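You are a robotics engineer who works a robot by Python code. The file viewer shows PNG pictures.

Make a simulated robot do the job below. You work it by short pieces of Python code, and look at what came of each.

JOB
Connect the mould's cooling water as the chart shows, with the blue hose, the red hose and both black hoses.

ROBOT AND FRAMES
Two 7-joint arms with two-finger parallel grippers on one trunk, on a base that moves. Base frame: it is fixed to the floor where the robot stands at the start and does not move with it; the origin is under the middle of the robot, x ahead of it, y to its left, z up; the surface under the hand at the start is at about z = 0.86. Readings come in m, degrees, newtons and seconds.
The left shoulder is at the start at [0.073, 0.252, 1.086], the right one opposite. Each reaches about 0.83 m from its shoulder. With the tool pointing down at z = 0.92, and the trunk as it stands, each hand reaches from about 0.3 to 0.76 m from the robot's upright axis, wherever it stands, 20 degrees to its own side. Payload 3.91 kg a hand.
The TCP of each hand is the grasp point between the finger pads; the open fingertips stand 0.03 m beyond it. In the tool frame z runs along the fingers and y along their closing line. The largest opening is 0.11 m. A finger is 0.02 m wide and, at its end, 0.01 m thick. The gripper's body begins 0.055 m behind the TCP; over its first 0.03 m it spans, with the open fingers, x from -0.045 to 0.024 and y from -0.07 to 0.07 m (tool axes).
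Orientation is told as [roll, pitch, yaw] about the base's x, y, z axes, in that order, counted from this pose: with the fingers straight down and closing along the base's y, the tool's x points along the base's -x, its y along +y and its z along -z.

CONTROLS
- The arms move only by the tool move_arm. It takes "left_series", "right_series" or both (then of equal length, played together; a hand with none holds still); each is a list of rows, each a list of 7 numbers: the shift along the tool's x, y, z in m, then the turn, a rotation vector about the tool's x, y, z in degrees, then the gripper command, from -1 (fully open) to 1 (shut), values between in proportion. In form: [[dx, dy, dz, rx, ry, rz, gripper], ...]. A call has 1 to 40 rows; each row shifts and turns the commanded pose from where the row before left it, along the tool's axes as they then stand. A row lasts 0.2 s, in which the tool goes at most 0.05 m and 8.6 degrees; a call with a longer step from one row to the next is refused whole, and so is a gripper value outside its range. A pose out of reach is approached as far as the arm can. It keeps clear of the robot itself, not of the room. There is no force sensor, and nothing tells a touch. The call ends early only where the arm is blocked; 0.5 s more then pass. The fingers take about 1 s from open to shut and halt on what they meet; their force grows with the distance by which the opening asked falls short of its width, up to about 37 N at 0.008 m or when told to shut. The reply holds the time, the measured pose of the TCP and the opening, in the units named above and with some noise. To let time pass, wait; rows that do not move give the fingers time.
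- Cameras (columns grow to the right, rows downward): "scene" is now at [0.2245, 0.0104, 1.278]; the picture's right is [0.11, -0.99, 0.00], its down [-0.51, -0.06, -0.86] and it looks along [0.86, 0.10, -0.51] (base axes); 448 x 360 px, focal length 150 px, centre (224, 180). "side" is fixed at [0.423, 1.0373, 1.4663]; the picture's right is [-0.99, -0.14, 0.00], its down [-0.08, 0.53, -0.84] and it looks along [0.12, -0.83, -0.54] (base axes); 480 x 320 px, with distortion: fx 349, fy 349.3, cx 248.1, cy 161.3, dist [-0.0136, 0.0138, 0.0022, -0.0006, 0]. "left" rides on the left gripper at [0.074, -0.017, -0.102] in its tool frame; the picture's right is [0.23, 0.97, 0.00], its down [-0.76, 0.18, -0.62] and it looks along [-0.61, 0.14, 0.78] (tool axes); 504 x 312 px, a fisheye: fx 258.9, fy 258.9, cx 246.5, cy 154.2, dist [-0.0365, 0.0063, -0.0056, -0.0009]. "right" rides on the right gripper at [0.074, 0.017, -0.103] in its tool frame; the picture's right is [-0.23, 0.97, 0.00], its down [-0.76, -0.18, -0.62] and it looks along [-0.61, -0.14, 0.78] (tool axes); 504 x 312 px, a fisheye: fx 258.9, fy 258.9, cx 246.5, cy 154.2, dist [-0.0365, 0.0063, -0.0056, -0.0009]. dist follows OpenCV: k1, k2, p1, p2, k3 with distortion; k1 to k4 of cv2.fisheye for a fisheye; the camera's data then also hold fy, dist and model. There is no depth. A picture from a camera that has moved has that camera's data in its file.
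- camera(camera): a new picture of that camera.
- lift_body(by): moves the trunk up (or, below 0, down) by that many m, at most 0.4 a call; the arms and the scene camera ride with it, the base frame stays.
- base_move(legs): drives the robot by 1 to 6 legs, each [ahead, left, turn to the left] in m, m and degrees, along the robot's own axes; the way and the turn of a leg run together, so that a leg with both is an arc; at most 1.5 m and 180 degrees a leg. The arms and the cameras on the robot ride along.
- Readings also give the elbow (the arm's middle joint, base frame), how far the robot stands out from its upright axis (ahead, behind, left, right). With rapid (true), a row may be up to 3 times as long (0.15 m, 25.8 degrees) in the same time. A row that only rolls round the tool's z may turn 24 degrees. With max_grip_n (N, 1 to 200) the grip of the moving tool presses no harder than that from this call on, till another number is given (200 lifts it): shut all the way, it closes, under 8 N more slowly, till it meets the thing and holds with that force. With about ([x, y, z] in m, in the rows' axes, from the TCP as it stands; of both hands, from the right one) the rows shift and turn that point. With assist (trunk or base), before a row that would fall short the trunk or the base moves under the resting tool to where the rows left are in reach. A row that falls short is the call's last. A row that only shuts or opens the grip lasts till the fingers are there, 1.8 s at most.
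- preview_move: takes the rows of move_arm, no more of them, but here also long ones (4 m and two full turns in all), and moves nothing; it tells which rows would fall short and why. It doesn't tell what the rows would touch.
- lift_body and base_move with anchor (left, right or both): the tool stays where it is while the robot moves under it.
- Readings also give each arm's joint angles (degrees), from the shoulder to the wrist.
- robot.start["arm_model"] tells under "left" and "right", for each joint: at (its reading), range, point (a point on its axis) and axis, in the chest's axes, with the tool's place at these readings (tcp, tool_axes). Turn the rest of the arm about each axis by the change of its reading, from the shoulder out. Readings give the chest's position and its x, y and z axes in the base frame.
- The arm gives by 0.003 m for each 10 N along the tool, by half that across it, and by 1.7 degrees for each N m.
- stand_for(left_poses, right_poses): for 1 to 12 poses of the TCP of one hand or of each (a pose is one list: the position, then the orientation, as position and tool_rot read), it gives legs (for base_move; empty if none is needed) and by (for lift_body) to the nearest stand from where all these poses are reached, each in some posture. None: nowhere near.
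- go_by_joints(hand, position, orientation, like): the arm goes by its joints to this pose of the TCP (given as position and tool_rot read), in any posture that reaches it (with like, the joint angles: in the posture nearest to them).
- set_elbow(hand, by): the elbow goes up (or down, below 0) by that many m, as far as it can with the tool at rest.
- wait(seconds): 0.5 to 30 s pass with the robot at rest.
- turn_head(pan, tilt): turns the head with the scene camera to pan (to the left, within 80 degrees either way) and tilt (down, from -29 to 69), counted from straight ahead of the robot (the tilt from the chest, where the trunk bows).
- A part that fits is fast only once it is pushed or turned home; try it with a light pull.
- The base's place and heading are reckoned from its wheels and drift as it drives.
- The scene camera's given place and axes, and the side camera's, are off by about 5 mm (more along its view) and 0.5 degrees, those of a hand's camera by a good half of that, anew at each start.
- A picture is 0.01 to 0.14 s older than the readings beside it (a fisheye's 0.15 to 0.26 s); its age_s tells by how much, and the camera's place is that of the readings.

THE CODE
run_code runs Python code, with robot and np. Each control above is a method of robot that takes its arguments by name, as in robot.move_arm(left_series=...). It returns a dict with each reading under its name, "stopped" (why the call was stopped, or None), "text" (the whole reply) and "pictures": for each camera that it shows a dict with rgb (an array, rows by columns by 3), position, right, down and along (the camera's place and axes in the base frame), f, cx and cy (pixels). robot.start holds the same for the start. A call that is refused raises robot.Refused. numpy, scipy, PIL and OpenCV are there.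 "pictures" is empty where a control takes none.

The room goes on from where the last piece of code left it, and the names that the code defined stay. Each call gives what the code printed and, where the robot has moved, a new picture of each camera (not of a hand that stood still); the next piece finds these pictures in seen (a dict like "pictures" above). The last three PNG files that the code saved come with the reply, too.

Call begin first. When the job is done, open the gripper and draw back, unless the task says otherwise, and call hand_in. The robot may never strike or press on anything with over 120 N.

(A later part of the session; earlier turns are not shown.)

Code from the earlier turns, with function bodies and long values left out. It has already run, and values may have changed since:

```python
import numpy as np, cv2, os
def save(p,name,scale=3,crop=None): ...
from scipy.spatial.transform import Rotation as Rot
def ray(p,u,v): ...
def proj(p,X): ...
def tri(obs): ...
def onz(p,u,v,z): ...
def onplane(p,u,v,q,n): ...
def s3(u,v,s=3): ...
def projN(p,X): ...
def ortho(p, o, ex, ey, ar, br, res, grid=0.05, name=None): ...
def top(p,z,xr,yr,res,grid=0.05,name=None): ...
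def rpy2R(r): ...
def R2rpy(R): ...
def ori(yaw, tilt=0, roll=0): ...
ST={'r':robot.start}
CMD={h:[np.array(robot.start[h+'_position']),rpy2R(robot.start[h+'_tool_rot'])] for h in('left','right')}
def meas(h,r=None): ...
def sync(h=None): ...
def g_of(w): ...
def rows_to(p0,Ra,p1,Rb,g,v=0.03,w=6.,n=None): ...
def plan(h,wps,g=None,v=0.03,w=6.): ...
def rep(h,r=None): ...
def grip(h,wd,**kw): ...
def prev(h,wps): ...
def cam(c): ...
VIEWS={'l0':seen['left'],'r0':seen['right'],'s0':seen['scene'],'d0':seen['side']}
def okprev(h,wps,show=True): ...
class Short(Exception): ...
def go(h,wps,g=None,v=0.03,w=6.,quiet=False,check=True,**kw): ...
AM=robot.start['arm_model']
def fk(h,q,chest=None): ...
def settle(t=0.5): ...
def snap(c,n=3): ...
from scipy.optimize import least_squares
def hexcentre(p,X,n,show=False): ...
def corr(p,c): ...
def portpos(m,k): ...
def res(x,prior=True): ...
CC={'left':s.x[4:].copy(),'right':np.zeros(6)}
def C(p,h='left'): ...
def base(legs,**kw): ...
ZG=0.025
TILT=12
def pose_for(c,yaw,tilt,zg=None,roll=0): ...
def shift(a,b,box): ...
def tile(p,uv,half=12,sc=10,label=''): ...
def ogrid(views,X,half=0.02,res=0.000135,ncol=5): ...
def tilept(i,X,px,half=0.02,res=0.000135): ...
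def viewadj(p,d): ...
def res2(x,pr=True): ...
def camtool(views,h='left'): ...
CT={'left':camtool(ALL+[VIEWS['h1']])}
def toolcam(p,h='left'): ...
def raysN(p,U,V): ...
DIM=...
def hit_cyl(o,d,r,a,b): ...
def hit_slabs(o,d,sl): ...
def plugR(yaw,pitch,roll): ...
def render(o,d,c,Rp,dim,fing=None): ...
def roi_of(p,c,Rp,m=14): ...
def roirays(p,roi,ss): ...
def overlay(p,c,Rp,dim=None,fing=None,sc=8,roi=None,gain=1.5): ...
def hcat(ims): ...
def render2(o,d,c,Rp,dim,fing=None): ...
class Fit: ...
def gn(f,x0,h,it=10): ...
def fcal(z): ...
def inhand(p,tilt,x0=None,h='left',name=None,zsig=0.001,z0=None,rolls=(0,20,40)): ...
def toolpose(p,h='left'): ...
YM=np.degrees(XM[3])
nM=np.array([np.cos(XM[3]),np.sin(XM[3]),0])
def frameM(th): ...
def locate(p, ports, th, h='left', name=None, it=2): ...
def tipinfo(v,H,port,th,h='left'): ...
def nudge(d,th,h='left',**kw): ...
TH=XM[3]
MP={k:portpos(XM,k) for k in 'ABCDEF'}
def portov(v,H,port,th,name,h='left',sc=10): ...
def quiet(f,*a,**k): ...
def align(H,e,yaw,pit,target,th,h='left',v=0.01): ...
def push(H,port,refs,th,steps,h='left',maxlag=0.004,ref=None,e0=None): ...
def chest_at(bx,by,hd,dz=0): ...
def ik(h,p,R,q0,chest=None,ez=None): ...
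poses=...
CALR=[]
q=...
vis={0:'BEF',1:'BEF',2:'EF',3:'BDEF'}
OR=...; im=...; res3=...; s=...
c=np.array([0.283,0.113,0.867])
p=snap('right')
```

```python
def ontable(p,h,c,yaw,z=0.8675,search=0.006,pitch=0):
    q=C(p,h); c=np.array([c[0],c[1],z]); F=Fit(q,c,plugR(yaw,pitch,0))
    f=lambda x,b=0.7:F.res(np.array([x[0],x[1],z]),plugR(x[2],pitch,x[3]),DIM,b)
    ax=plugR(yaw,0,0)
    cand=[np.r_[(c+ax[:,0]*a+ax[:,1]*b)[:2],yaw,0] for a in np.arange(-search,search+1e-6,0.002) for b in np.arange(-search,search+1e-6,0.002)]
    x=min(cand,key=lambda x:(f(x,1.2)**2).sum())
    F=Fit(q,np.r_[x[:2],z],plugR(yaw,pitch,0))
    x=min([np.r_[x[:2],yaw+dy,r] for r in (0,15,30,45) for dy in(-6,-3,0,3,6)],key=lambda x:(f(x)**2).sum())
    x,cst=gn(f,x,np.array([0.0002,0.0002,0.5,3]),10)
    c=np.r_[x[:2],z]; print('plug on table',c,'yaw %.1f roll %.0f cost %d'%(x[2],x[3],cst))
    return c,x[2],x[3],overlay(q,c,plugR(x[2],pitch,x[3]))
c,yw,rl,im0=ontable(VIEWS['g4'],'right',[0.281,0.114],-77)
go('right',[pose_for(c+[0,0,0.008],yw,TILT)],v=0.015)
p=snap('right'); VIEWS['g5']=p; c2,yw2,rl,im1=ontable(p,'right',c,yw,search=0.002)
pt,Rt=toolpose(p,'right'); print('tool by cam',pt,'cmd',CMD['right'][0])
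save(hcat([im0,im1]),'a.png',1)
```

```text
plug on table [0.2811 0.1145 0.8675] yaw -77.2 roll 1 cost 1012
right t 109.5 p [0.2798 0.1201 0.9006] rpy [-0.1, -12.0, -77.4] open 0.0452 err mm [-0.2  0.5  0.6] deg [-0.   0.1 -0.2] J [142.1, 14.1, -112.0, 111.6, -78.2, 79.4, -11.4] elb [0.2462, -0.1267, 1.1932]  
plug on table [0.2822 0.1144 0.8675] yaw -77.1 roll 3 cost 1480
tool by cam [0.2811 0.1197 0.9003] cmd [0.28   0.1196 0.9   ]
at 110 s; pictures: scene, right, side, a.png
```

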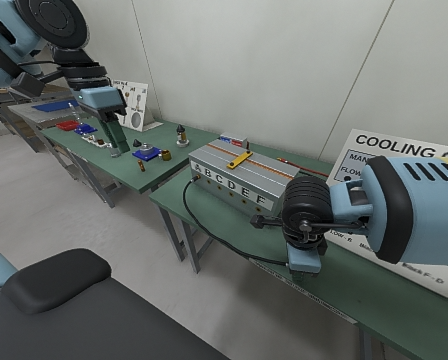

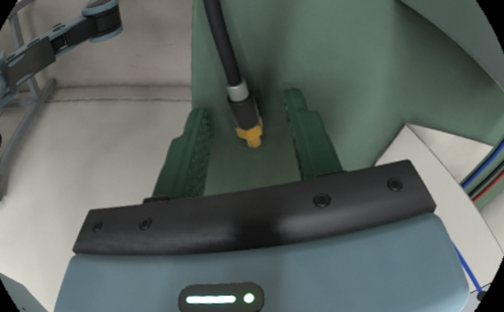

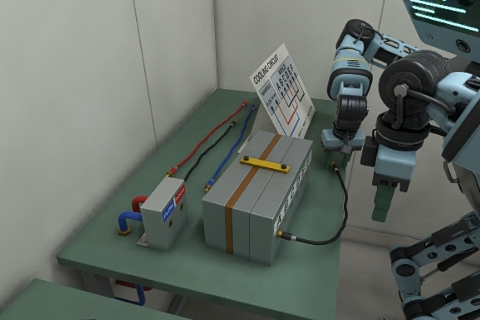

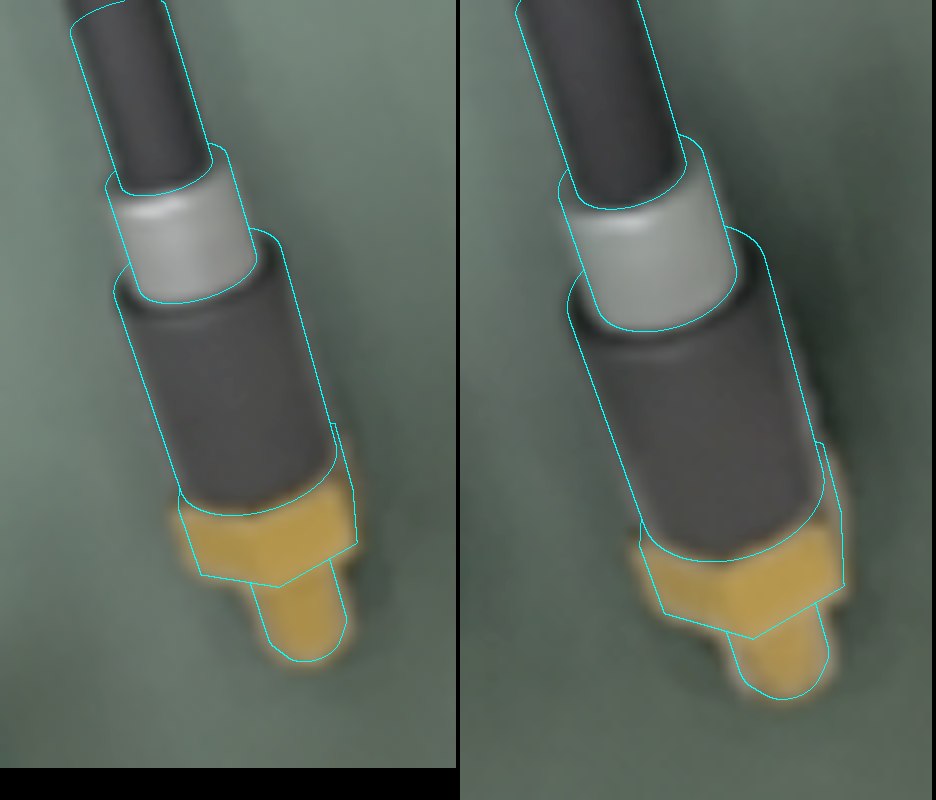

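```python
go('right',[pose_for([c[0],c[1],0.8672],yw,TILT)],v=0.008,check=False)
grip('right',0); p=snap('right'); VIEWS['h5']=p
H=inhand(p,TILT,h='right'); pt,Rt=toolpose(p,'right'); print('plug world',pt+Rt@H['c']); ims=[H['im']]
go('right',[(CMD['right'][0]+[0,0,0.053],None)],v=0.015)
p=snap('right'); H=inhand(p,TILT,H['x'],h='right'); ims.append(H['im'])
save(hcat(ims),'a.png',1)
```

```text
right t 110.6 p [0.2808 0.1193 0.8912] rpy [0.0, -12.0, -77.4] open 0.0452 err mm [ 0.8 -0.3 -0.5] deg [ 0.  -0.  -0.2] J [141.3, 14.0, -112.7, 111.6, -79.2, 78.8, -11.2] elb [0.2469, -0.1266, 1.1887]  
right t 111.8 p [0.2807 0.1193 0.8912] rpy [-0.1, -12.0, -77.4] open 0.0142 err mm [ 0.7 -0.3 -0.5] deg [-0.   0.1 -0.2] J [141.3, 14.0, -112.7, 111.6, -79.2, 78.8, -11.2] elb [0.2469, -0.1266, 1.1887]  
inhand mm [-1.56  1.27  0.36] yaw,pitch,roll [-0.8  0.3  3.2] cost 4354 tip px [256.141  151.0722]
plug world [0.2828 0.1169 0.8675]
right t 113.5 p [0.2802 0.1195 0.9448] rpy [-0.1, -11.9, -77.4] open 0.0142 err mm [ 0.2 -0.1  0.1] deg [ 0.1  0.1 -0.2] J [146.4, 15.4, -108.8, 111.1, -72.9, 82.9, -13.8] elb [0.2352, -0.1353, 1.2181]  
inhand mm [-1.8   1.28  0.49] yaw,pitch,roll [-1.2 -0.9  1.8] cost 4715 tip px [255.6601 150.2341]
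at 114 s; pictures: scene, right, side, a.png
```

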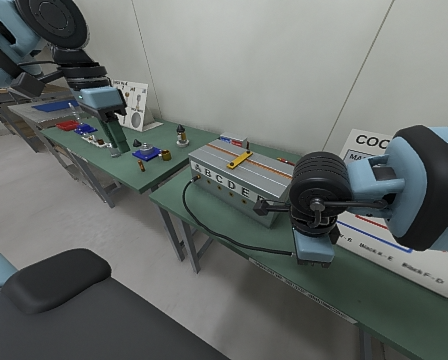

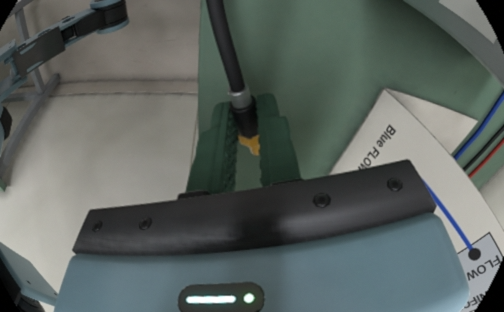

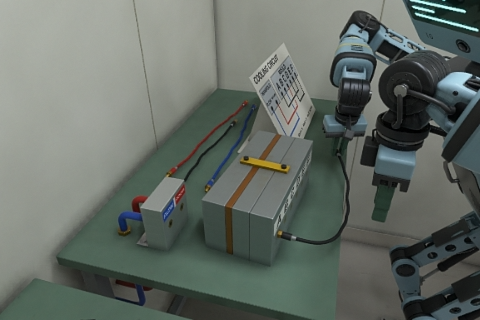

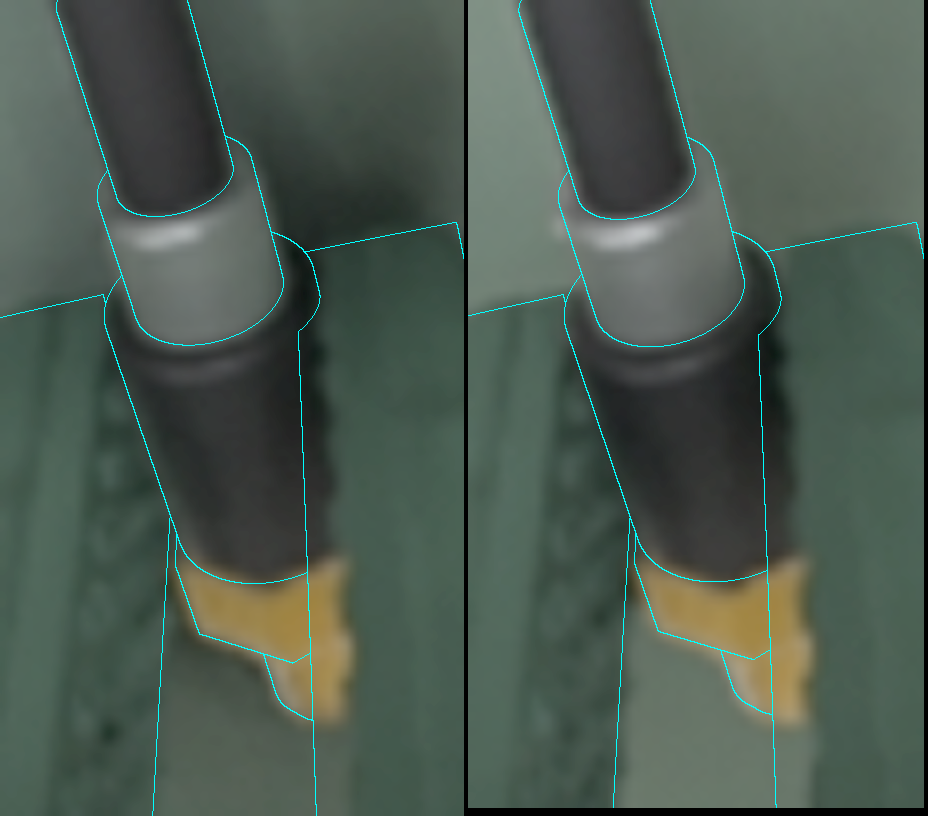

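```python
CT['right']=(np.array([0.0745,0.0180,-0.1066]),CT['right'][1],0)
FING=0.0156
def inhand(p,tilt,x0=None,h='left',name=None,zsig=0.0006,z0=None,rolls=(0,20,40)):
    q=toolcam(p,h); Lr=ori(0,tilt).T; base_=np.array([0,0,ZG]); fing=FING
    def un(x): return base_+Lr@x[:3], Lr@plugR(*x[3:6])
    x=np.zeros(6) if x0 is None else np.array(x0,float)
    z0=x[2] if z0 is None else z0
    F=Fit(q,*un(x),fing)
    f=lambda x,b=0.7:np.r_[F.res(*un(x),DIM,b),(x[2]-z0)/zsig*6,x[1]/0.002*6]
    if x0 is None:
        cand=[np.array([a,0,z0,0,0,r]) for a in np.arange(-0.006,0.0051,0.001) for r in rolls]
        x=min(cand,key=lambda x:(f(x)**2).sum())
    x,cst=gn(f,x,np.array([0.0002,0.0002,0.0003,0.4,0.5,3]),10)
    c,Rp=un(x)
    print('inhand mm',np.round(x[:3]*1000,2),'yaw,pitch,roll',np.round(x[3:],1),'cost',round(cst),'tip px',proj(q,c+Rp[:,0]*DIM['n2']))
    im=overlay(q,c,Rp,fing=fing)
    if name: save(im,name,1)
    return dict(x=x,c=c,R=Rp,im=im)
H=inhand(p,TILT,[-0.002,0,0.0005,0,0,2],h='right'); ims=[H['im']]
wps=[pose_for([0.29,0.17,0.925],-55,TILT),pose_for([0.305,0.25,0.925],-30,TILT),pose_for(MP['E']-nM*0.068,YM,TILT)]
go('right',wps,v=0.015,w=4)
p=snap('right'); VIEWS['h6']=p; H=inhand(p,TILT,H['x'],h='right',z0=0.0005); ims.append(H['im'])
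save(hcat(ims),'a.png',1); save(p,'b.png',3)
```

```text
inhand mm [-0.86  0.11  0.44] yaw,pitch,roll [-0.6 -0.   5.6] cost 1501 tip px [256.5159 150.7516]
right t 118.1 p [0.3126 0.3048 0.945 ] rpy [-0.1, -12.0, -14.7] open 0.0142 err mm [ 0.5 -1.   0.2] deg [-0.1  0.  -0.4] J [138.4, -10.0, -100.8, 82.9, -82.4, 82.0, -74.0] elb [0.2421, 0.014, 1.1812]  
inhand mm [-0.78  0.09  0.41] yaw,pitch,roll [-0.4 -0.4  7.5] cost 1050 tip px [256.6427 150.5283]
at 119 s; pictures: scene, right, side, a.png, b.png
```

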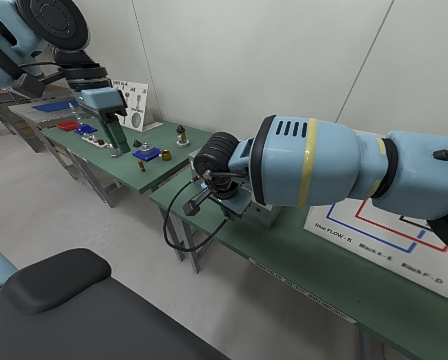

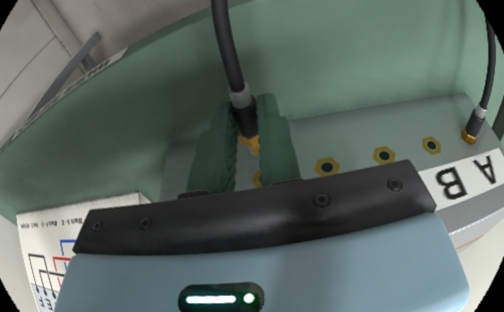

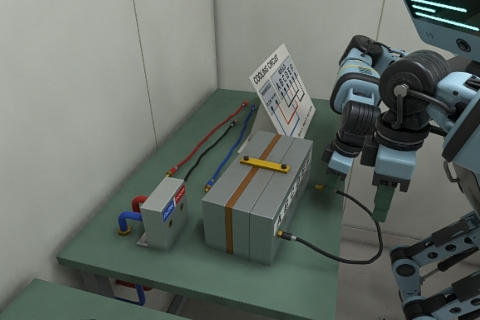

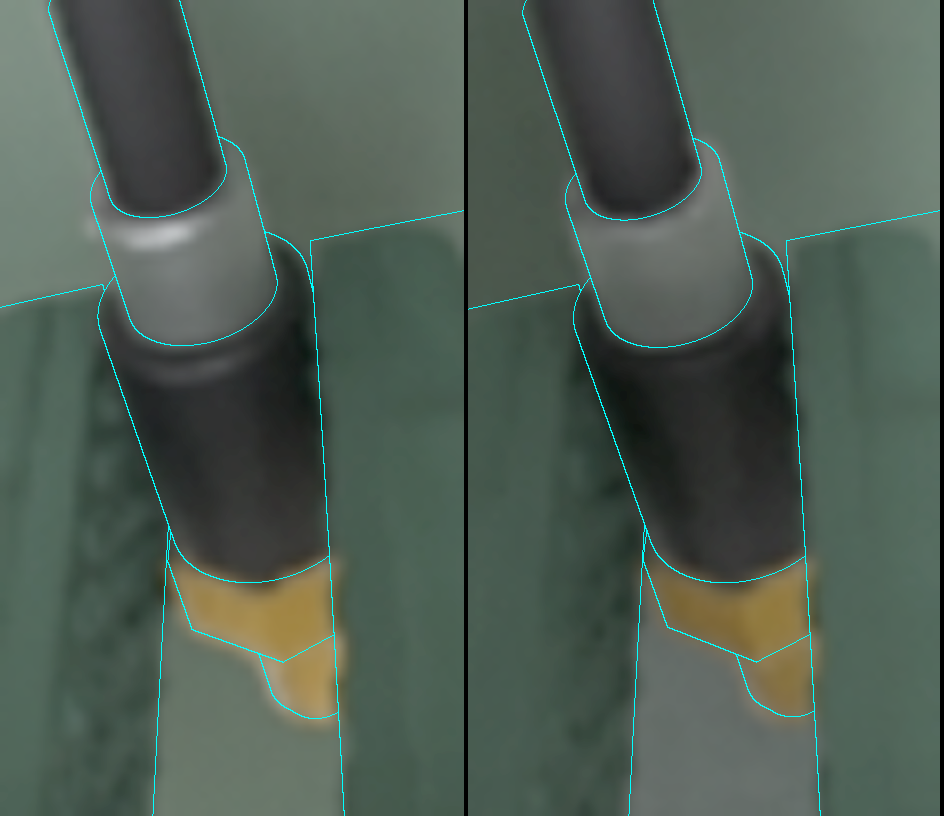

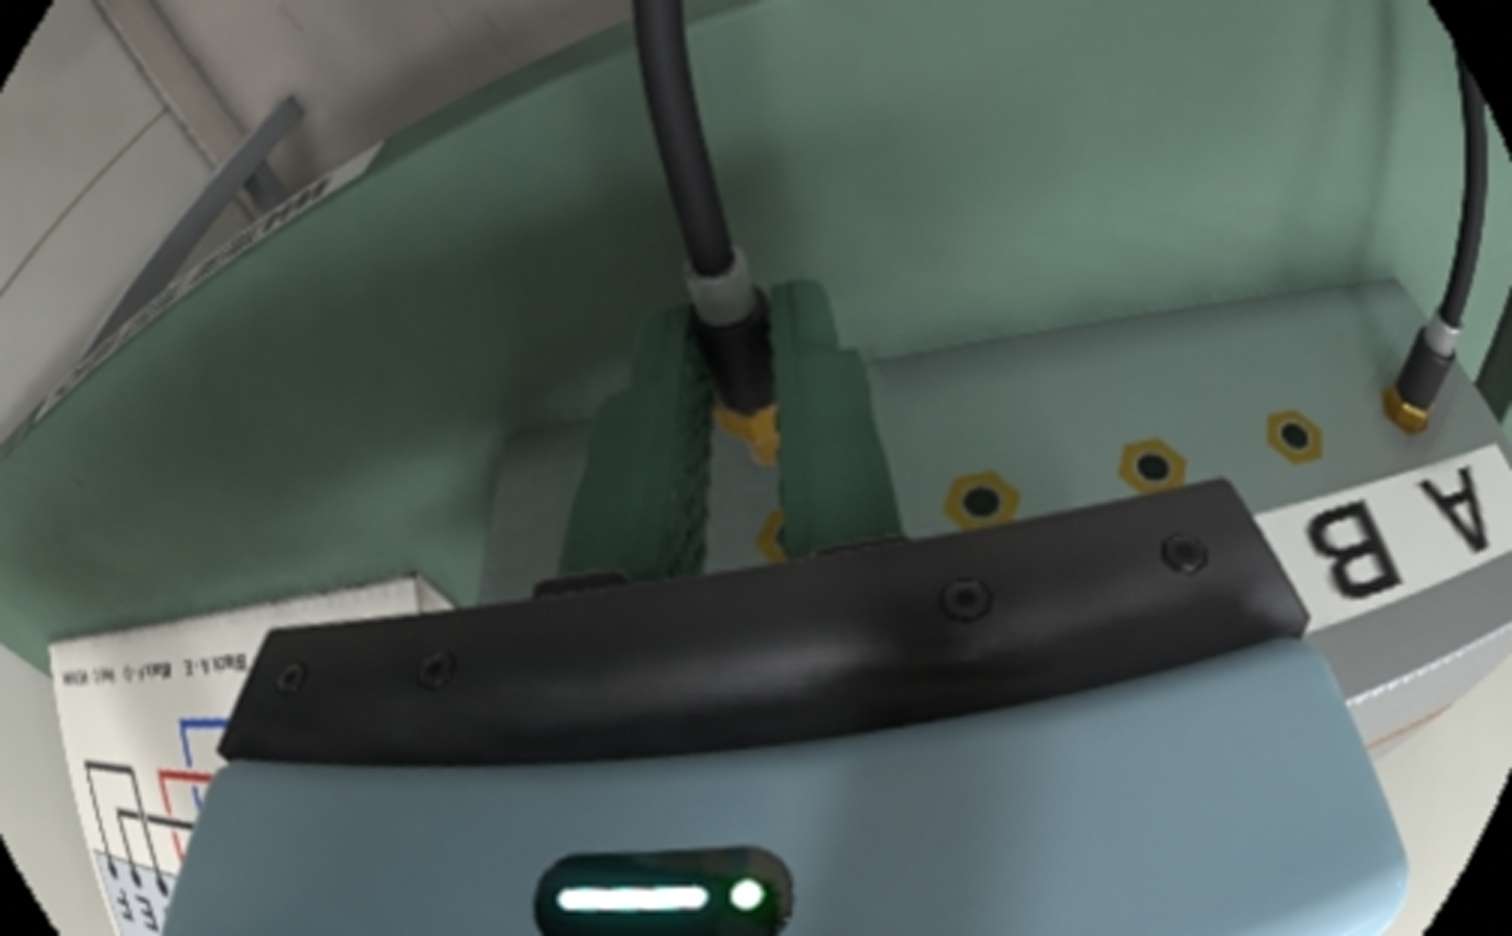

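```python
refs=[MP[k] for k in 'BCD']
v=locate(VIEWS['h6'],refs,TH,'right'); e,y,pi=tipinfo(v,H,MP['E'],TH,'right')
print(okprev('right',[(CMD['right'][0]+nM*0.06,None)]))
align(H,e,y,pi,[-0.005,0,0],TH,'right')
p=snap('right'); VIEWS['h7']=p; v=locate(p,refs,TH,'right'); e,y,pi=tipinfo(v,H,MP['E'],TH,'right')
def portov(v,H,port,th,name,h='left',sc=9):
    roi=(205,75,285,185) if h=='left' else (215,75,295,185)
    im=overlay(toolcam(v,h),H['c'],H['R'],fing=FING,roi=roi,sc=sc); F=frameM(th)
    raw=cv2.resize(np.ascontiguousarray(v['rgb'][roi[1]:roi[3],roi[0]:roi[2]]),None,fx=sc,fy=sc,interpolation=cv2.INTER_CUBIC); raw=(255*(raw/255.)**(1/1.5)).astype(np.uint8)
    for r,N in((0.005,36),(0.011,6)):
        pts=np.array([(proj(v,port+r*(np.cos(a)*F[:,1]+np.sin(a)*F[:,2]))-roi[:2]+.5)*sc for a in np.arange(N)*2*np.pi/N]).astype(np.int32)
        cv2.polylines(im,[pts],True,(255,0,255),1)
    save(hcat([im,raw]),name,1)
portov(v,H,MP['E'],TH,'a.png','right')
```

```text
loc shift mm [-0.14  0.42  0.83] deg [-0.13  0.03  0.1 ] res px [-0.07 -0.15  0.07  0.05 -0.01  0.1 ] areas [310, 290, 290]
  tip in/left/up mm [-35.08   0.99   0.63] yaw -0.7 pitch -0.4
True
  loc shift mm [-0.13  0.55 -0.49] deg [-0.02  0.01  0.01] res px [-0.03 -0.01  0.03 -0.02 -0.01  0.02] areas [310, 306, 305]
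  tip in/left/up mm [-3.57 -0.21 -0.8 ] yaw 0.2 pitch 0.2
at 120 s; pictures: scene, right, side, a.png
```

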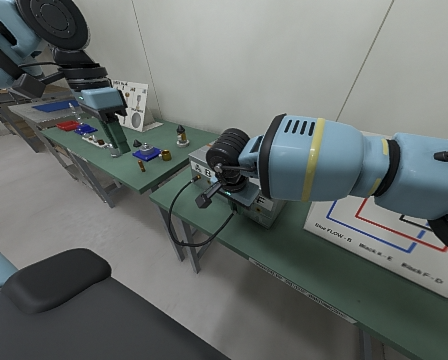

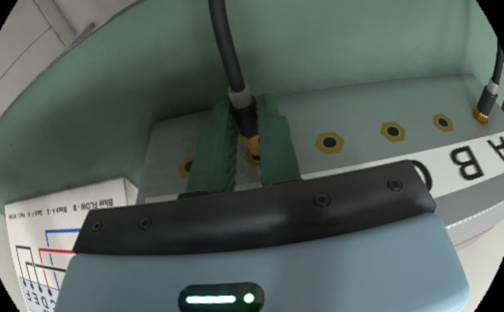

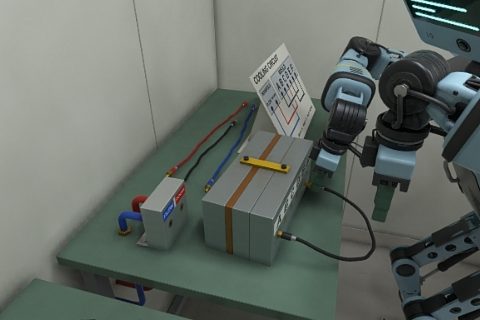

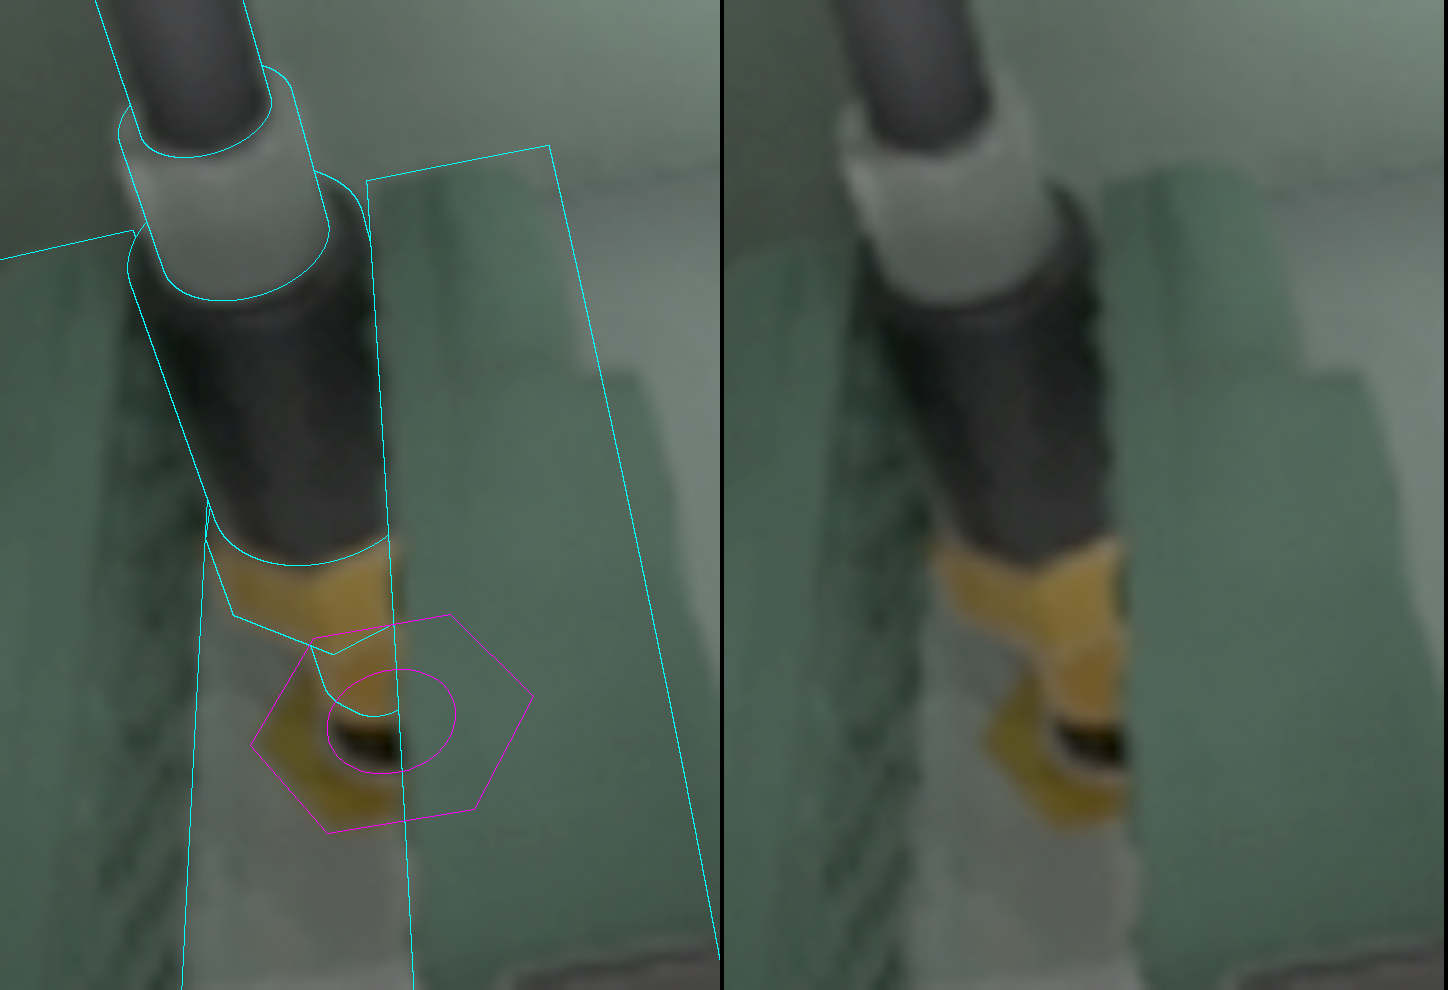

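```python
FB={'left':(243,84,272,112),'right':(225,84,254,114)}
def push(H,port,refs,th,steps,h='left',maxlag=0.004,ref=None,e0=None,loc=None):
    loc=loc or locate
    p=snap(h,2); v=quiet(loc,p,refs,th,h); e,y,pi=quiet(tipinfo,v,H,port,th,h)
    ref=ref or p; want=e[0] if e0 is None else e0
    print('start',np.round(e*1000,2),round(y,1),round(pi,1)); ok=True
    for d in steps:
        nudge([d,0,0],th,h,quiet=True,v=0.002); want+=d
        p=snap(h,2); v=quiet(loc,p,refs,th,h); e,y,pi=quiet(tipinfo,v,H,port,th,h)
        sh,mx=shift(ref,p,FB[h]); er=frameM(th).T@(meas(h)[0]-CMD[h][0])
        print('want %.1f'%(want*1000),'seen',np.round(e*1000,2),'yaw %.1f pit %.1f'%(y,pi),'slip px',np.round(sh,2),'read err',np.round(er*1000,1),'open',ST['r'][h+'_opening'])
        if abs(want-e[0])>maxlag or np.abs(sh).max()>3: ok=False; break
    return p,v,want,e,ok
def home(H,port,refs,th,h,ref,loc=None):
    p,v,want,e,ok=push(H,port,refs,th,[0.002]*4,h,0.002,ref,loc=loc)
    if not ok: print('early lag'); return p,v,want,e,False
    n=int(round((0.0195-want)/0.002))
    p,v,want,e,ok=push(H,port,refs,th,[(0.0195-want)/n]*n,h,0.0075,ref,want,loc=loc)
    return p,v,want,e,ok
nudge([0,0,0.0005],TH,'right',quiet=True)
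p,v,want,e,ok=home(H,MP['E'],refs,TH,'right',VIEWS['h7'])
portov(v,H,MP['E'],TH,'a.png','right')
```

```text
start [-3.7  -0.05 -0.12] 0.2 0.2
want -1.7 seen [-1.67  0.13  0.64] yaw 0.3 pit 0.2 slip px [0.03 0.01] read err [ 2.4 -1.4  0.3] open 0.0142
want 0.3 seen [-0.14  0.26  0.9 ] yaw 0.2 pit 0.1 slip px [ 0.06 -0.02] read err [2.  0.4 0. ] open 0.0142
want 2.3 seen [1.4  0.15 0.6 ] yaw 0.2 pit 0.3 slip px [ 0.1  -0.01] read err [ 2.1 -1.9  0.5] open 0.0142
want 4.3 seen [ 2.36  0.28 -0.13] yaw 0.2 pit -0.2 slip px [ 0.1  -0.04] read err [0.3 0.1 1.6] open 0.0142
start [ 2.44  0.29 -0.2 ] 0.2 -0.2
want 6.2 seen [ 4.81 -0.15 -1.08] yaw 0.2 pit -0.4 slip px [ 0.13 -0.02] read err [ 1.2 -0.8 -0.2] open 0.0142
want 8.1 seen [ 5.55 -0.08 -1.15] yaw 0.2 pit -0.5 slip px [ 0.14 -0.04] read err [-0.3 -1.1 -1.3] open 0.0142
want 10.0 seen [ 7.79 -0.14 -1.  ] yaw 0.0 pit -0.4 slip px [ 0.14 -0.  ] read err [-0.3  0.4 -1.7] open 0.0142
want 11.9 seen [ 8.42 -0.13 -1.2 ] yaw 0.0 pit -0.6 slip px [ 0.12 -0.05] read err [-1.7  0.4 -1.7] open 0.0142
want 13.8 seen [ 9.49 -0.05 -1.34] yaw 0.1 pit -0.7 slip px [ 0.09 -0.13] read err [-1.2 -0.4 -1. ] open 0.0142
want 15.7 seen [ 9.95 -0.1  -1.22] yaw 0.2 pit -1.0 slip px [ 0.1  -0.14] read err [-2.5 -0.6 -0.7] open 0.0142
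want 17.6 seen [10.28 -0.14 -1.06] yaw 0.2 pit -1.2 slip px [ 0.03 -0.19] read err [-4.3 -0.  -0.2] open 0.0142
want 19.5 seen [10.76 -0.15 -1.15] yaw 0.2 pit -1.2 slip px [-0.03 -0.24] read err [-5.7 -0.1 -0.1] open 0.0142
at 134 s; pictures: scene, right, side, a.png
```

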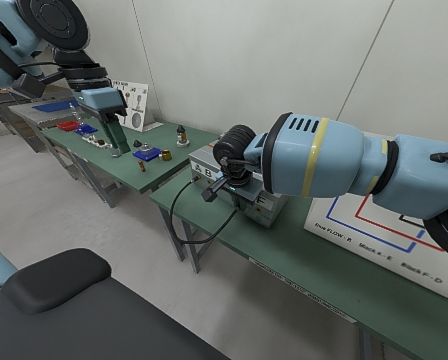

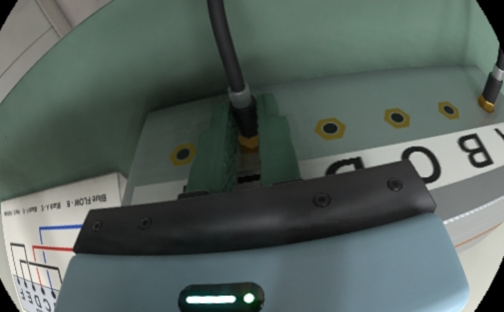

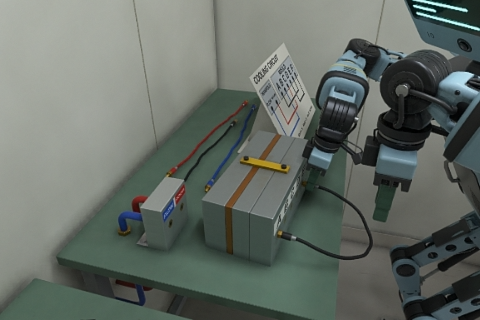

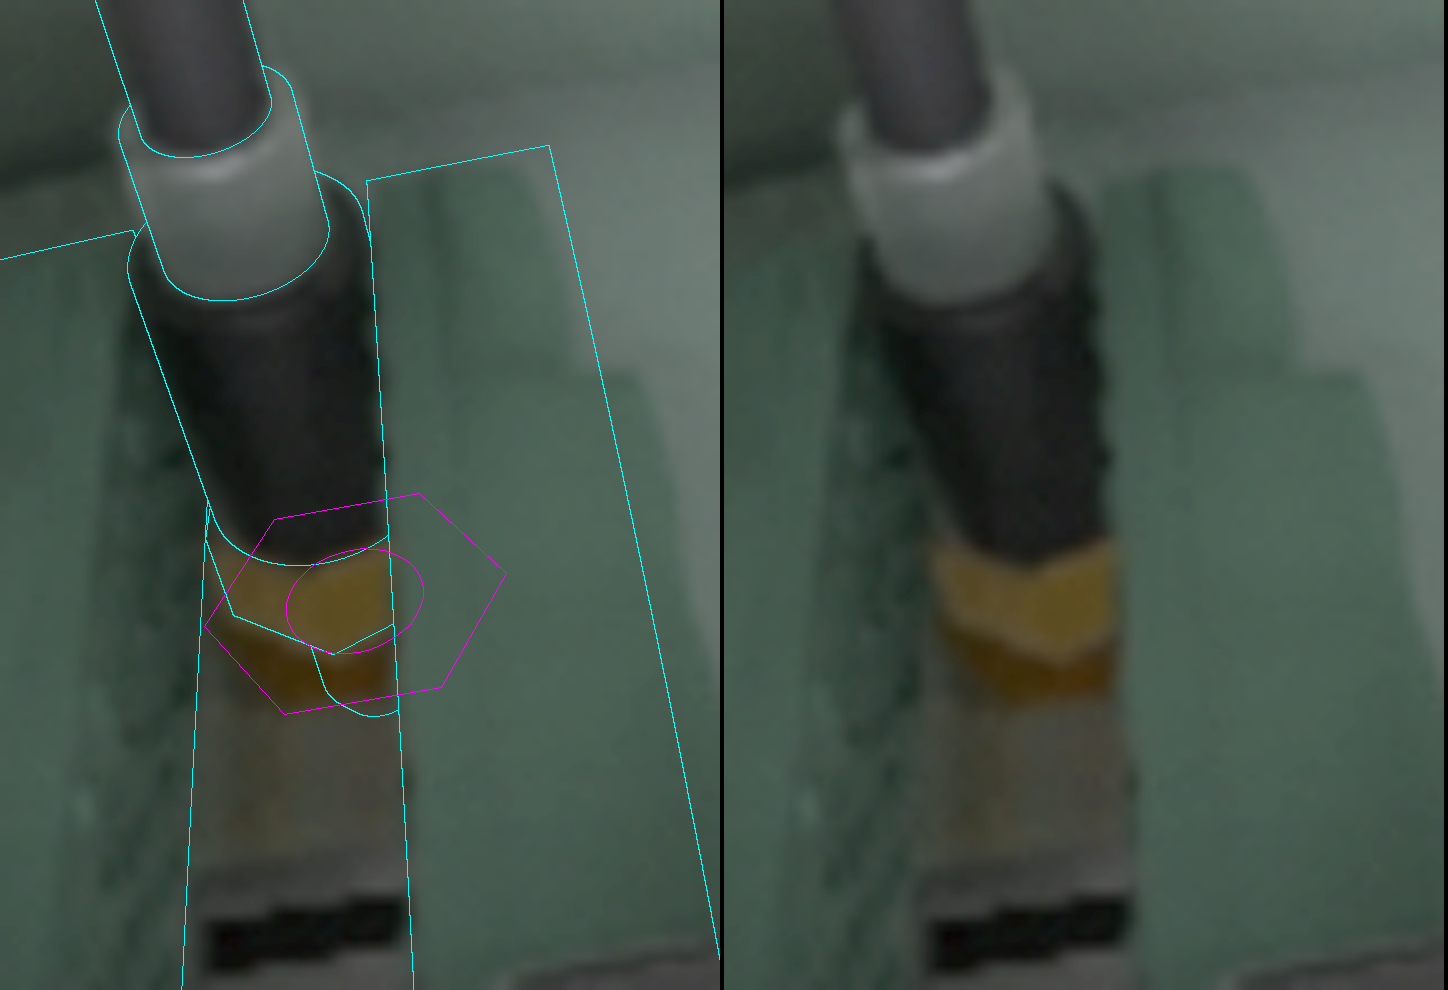

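```python
nudge([0,0,-0.0013],TH,'right',quiet=True,v=0.002)
p,v,want,e,ok=push(H,MP['E'],refs,TH,[0.001]*2,'right',0.0105,VIEWS['h7'],want)
portov(v,H,MP['E'],TH,'a.png','right')
```

```text
start [10.98 -0.11 -1.15] 0.1 -1.0
want 20.5 seen [14.21 -0.11 -1.06] yaw 0.1 pit -0.8 slip px [ 0.06 -0.13] read err [-3.4 -0.7 -0.5] open 0.0142
want 21.5 seen [15.09 -0.07 -1.2 ] yaw 0.2 pit -0.9 slip px [-0.   -0.16] read err [-2.3 -0.4  0.6] open 0.0142
at 137 s; pictures: scene, right, side, a.png
```

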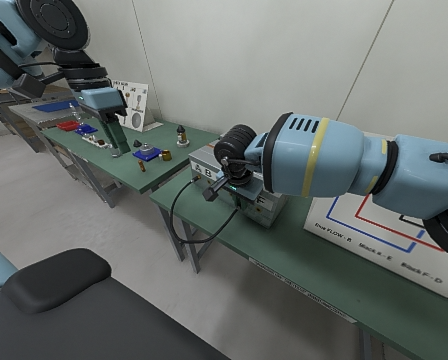

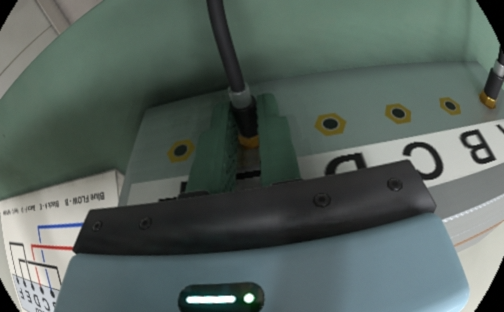

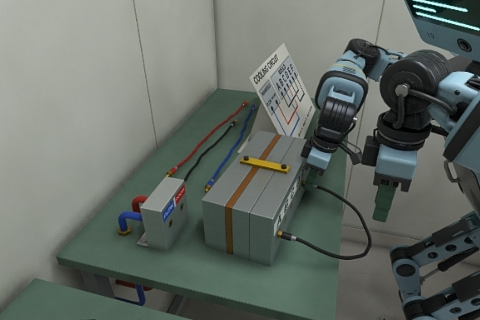

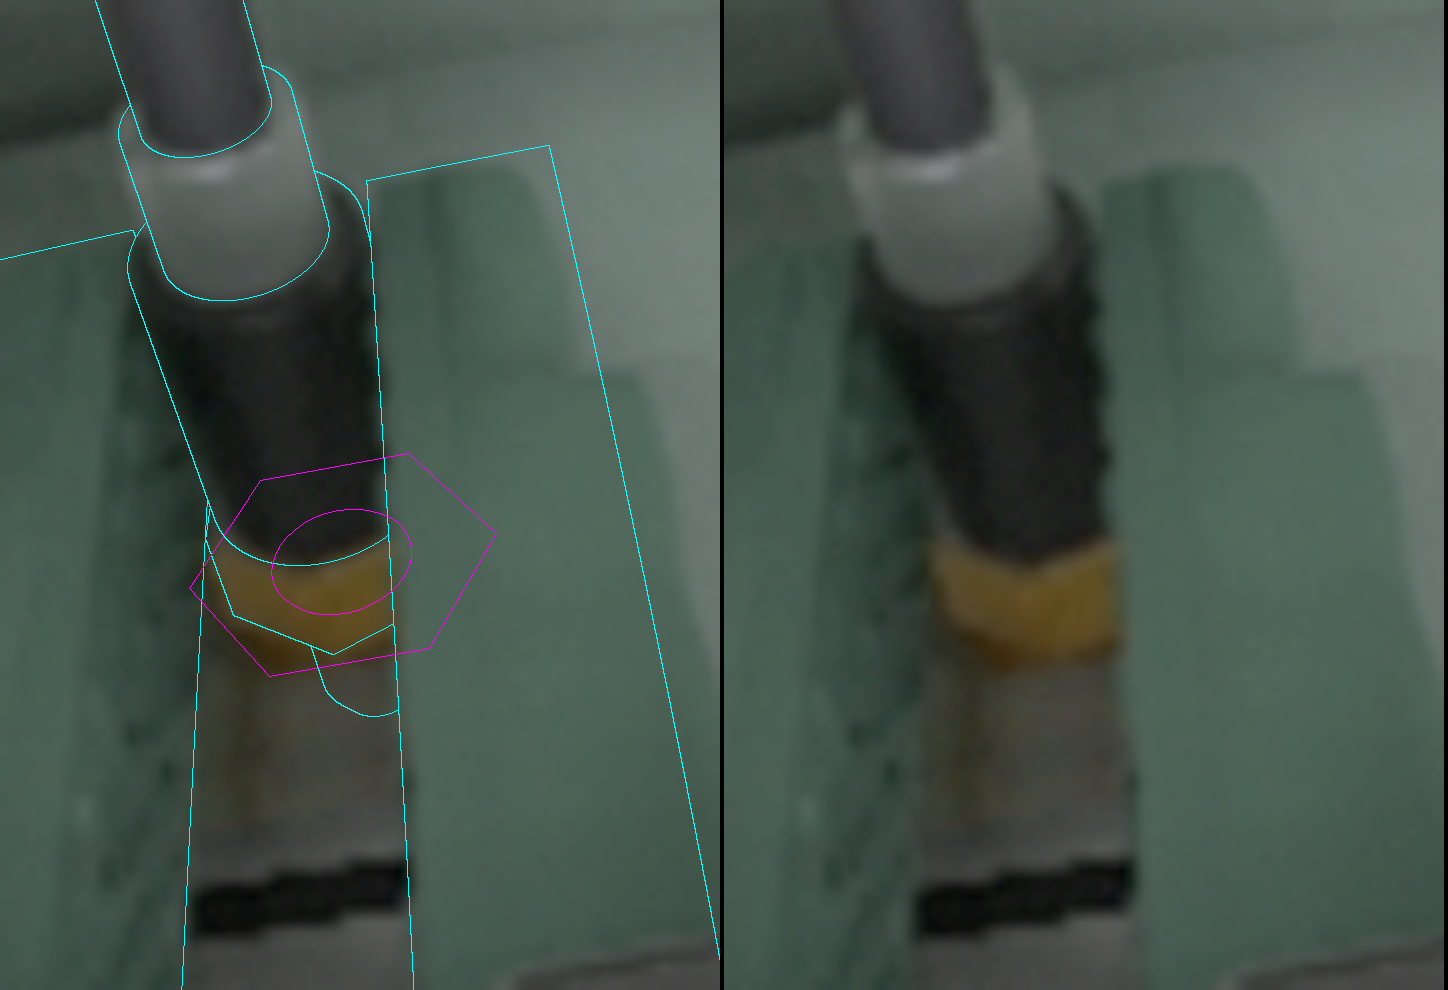

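```python
p,v,want,e,ok=push(H,MP['E'],refs,TH,[0.001,-0.004,-0.003,-0.0015,-0.0015],'right',0.0105,VIEWS['h7'],want)
```

```text
start [15.08 -0.08 -1.22] 0.2 -0.9
want 22.5 seen [15.13 -0.06 -1.23] yaw 0.2 pit -1.0 slip px [-0.01 -0.21] read err [-3.2 -0.4  0.7] open 0.0142
want 18.5 seen [15.02 -0.12 -1.1 ] yaw 0.1 pit -0.5 slip px [-0.07  0.  ] read err [ 0.6 -0.3  0.5] open 0.0142
want 15.5 seen [15.03 -0.15 -1.06] yaw 0.0 pit -0.4 slip px [ 0.02 -0.04] read err [ 3.5 -0.4  0.3] open 0.0142
want 14.0 seen [15.24 -0.08 -1.28] yaw 0.1 pit -0.1 slip px [ 0.05 -0.07] read err [ 4.9 -0.5  0.2] open 0.0142
want 12.5 seen [15.3  -0.06 -1.24] yaw -0.0 pit 0.1 slip px [-0.08 -0.02] read err [ 6.3 -0.4  0.1] open 0.0142
at 143 s; pictures: scene, side
```

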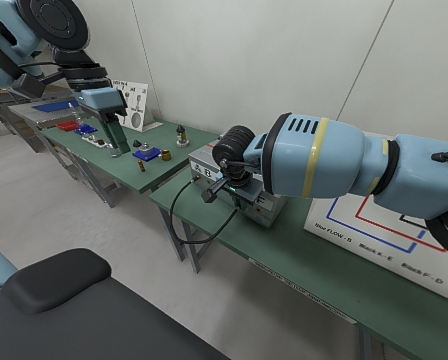

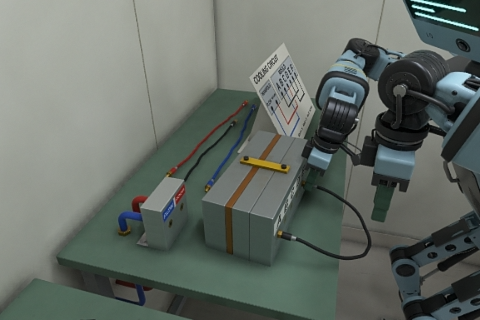

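```python
nudge([0.0025,0,0],TH,'right',quiet=True)
grip('right',0.032)
nudge([-0.006,0,0.035],TH,'right',v=0.015,quiet=True)
nudge([-0.04,0,0.07],TH,'right',v=0.02,quiet=True)
go('right',[([0.24,0.10,1.08],ori(0,0))])
p=snap('right'); save(p,'a.png',3)
top(C(VIEWS['g4'],'right'),0.0,(-0.6,0.6),(-1.0,0.4),0.0015,0.1,'b.png');
```

```text
right t 143.8 p [0.3603 0.2917 0.9446] rpy [0.0, -12.6, -14.0] open 0.0325 err mm [ 1.5 -0.7  1.5] deg [-0.  -0.2 -0.3] J [136.7, -8.6, -101.7, 76.3, -83.7, 82.0, -82.4] elb [0.2485, 0.0071, 1.1714]  
right t 148.4 p [0.2409 0.0992 1.0813] rpy [0.2, -0.1, -0.1] open 0.0325 err mm [ 0.9 -0.8  1.3] deg [ 0.2 -0.1 -0.1] J [146.4, 28.1, -84.1, 114.4, -61.8, 96.0, -90.8] elb [0.208, -0.2073, 1.2236]
at 149 s; pictures: scene, right, side, a.png, b.png
```

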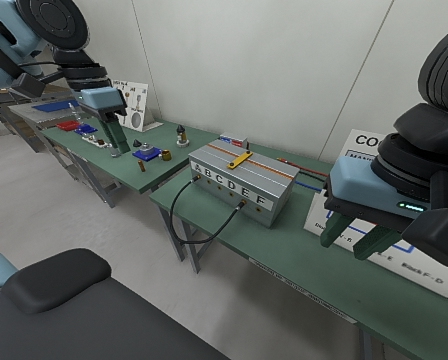

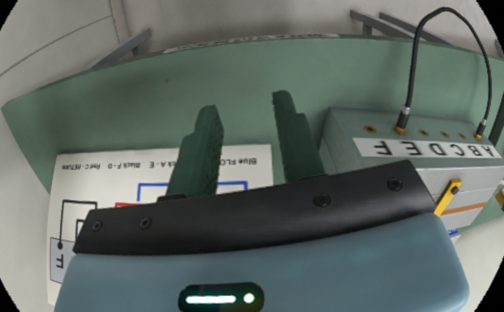

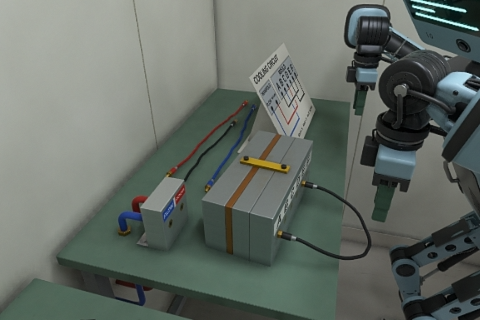

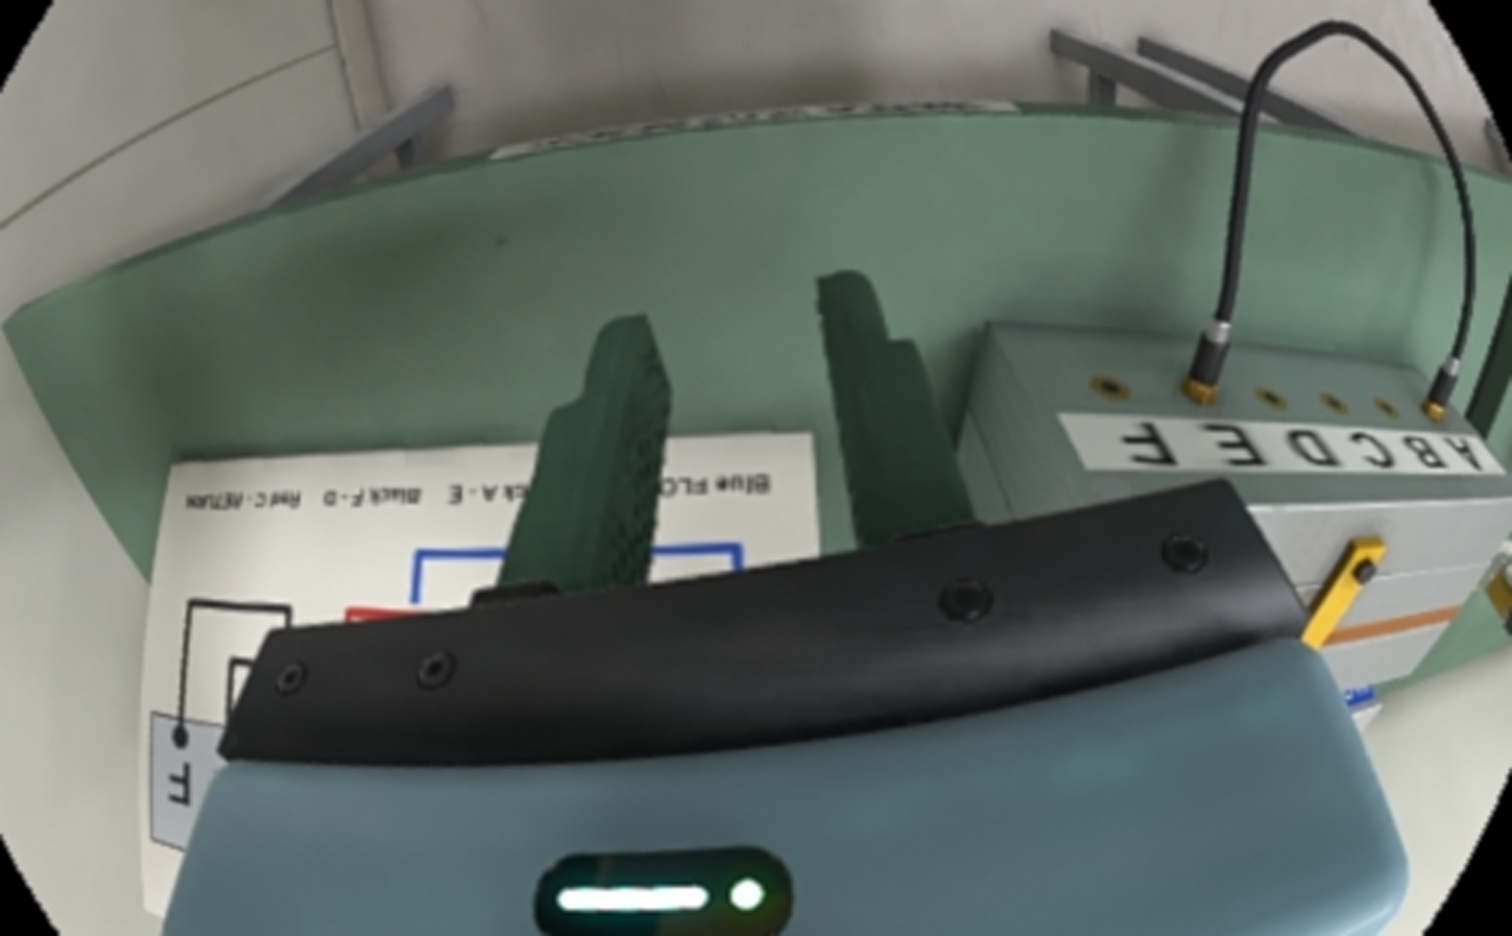

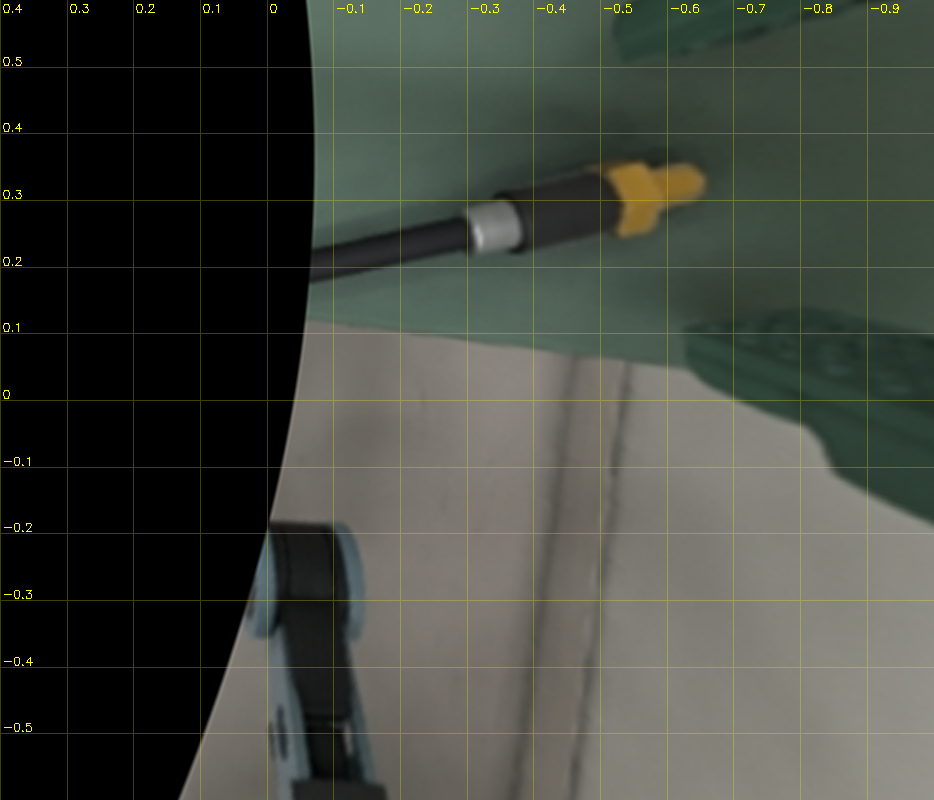

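```python
go('left',[([0.27,0.58,1.15],ori(0,0))],g=-1.)
base([[0.14,0,0],[0,0,-25]])
print(ST['r']['text'])
```

```text
left t 150.1 p [0.2706 0.5799 1.1491] rpy [-0.1, 0.0, 0.1] open 0.1095 err mm [ 0.6 -0.1 -0.9] deg [-0.1 -0.   0.1] J [12.5, 117.6, 44.7, 102.8, 122.0, -105.3, 32.4] elb [0.0075, 0.7129, 1.245]  
base [0.0027, 0.1774, -24.6] chest [0.052, 0.1533, 1.0964] L [0.5411, 0.3723, 1.1507] R [0.3142, -0.0538, 1.0804] [0.1582, -0.3164, 1.2264]
time: 153.3
left_position: [0.5411, 0.3723, 1.1507]
left_tool_rot: [-0.1, 0.0, -24.6]
left_opening: 0.1095
left_joint angles: [12.5, 117.5, 44.7, 102.7, 122.0, -105.4, 32.3]
left_elbow: [0.3619, 0.6035, 1.2446]
right_position: [0.3142, -0.0538, 1.0804]
right_tool_rot: [0.1, 0.0, -24.9]
right_opening: 0.0325
right_joint angles: [146.4, 28.1, -84.2, 114.4, -61.8, 96.1, -90.8]
right_elbow: [0.1582, -0.3164, 1.2264]
trunk travel left (down, up): [-0.35, 0.164]
robot x, y, heading: [0.0027, 0.1774, -24.6]
stands out: [0.459, 0.306, 0.615, 0.444]
chest position: [0.052, 0.1533, 1.0964]
chest axes: [[0.7806, -0.3603, -0.5107], [0.4191, 0.9079, 0.0], [0.4637, -0.214, 0.8598]]
head pan, tilt: [24.9, 40.0]
at 153 s; pictures: scene, right, left, side
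```

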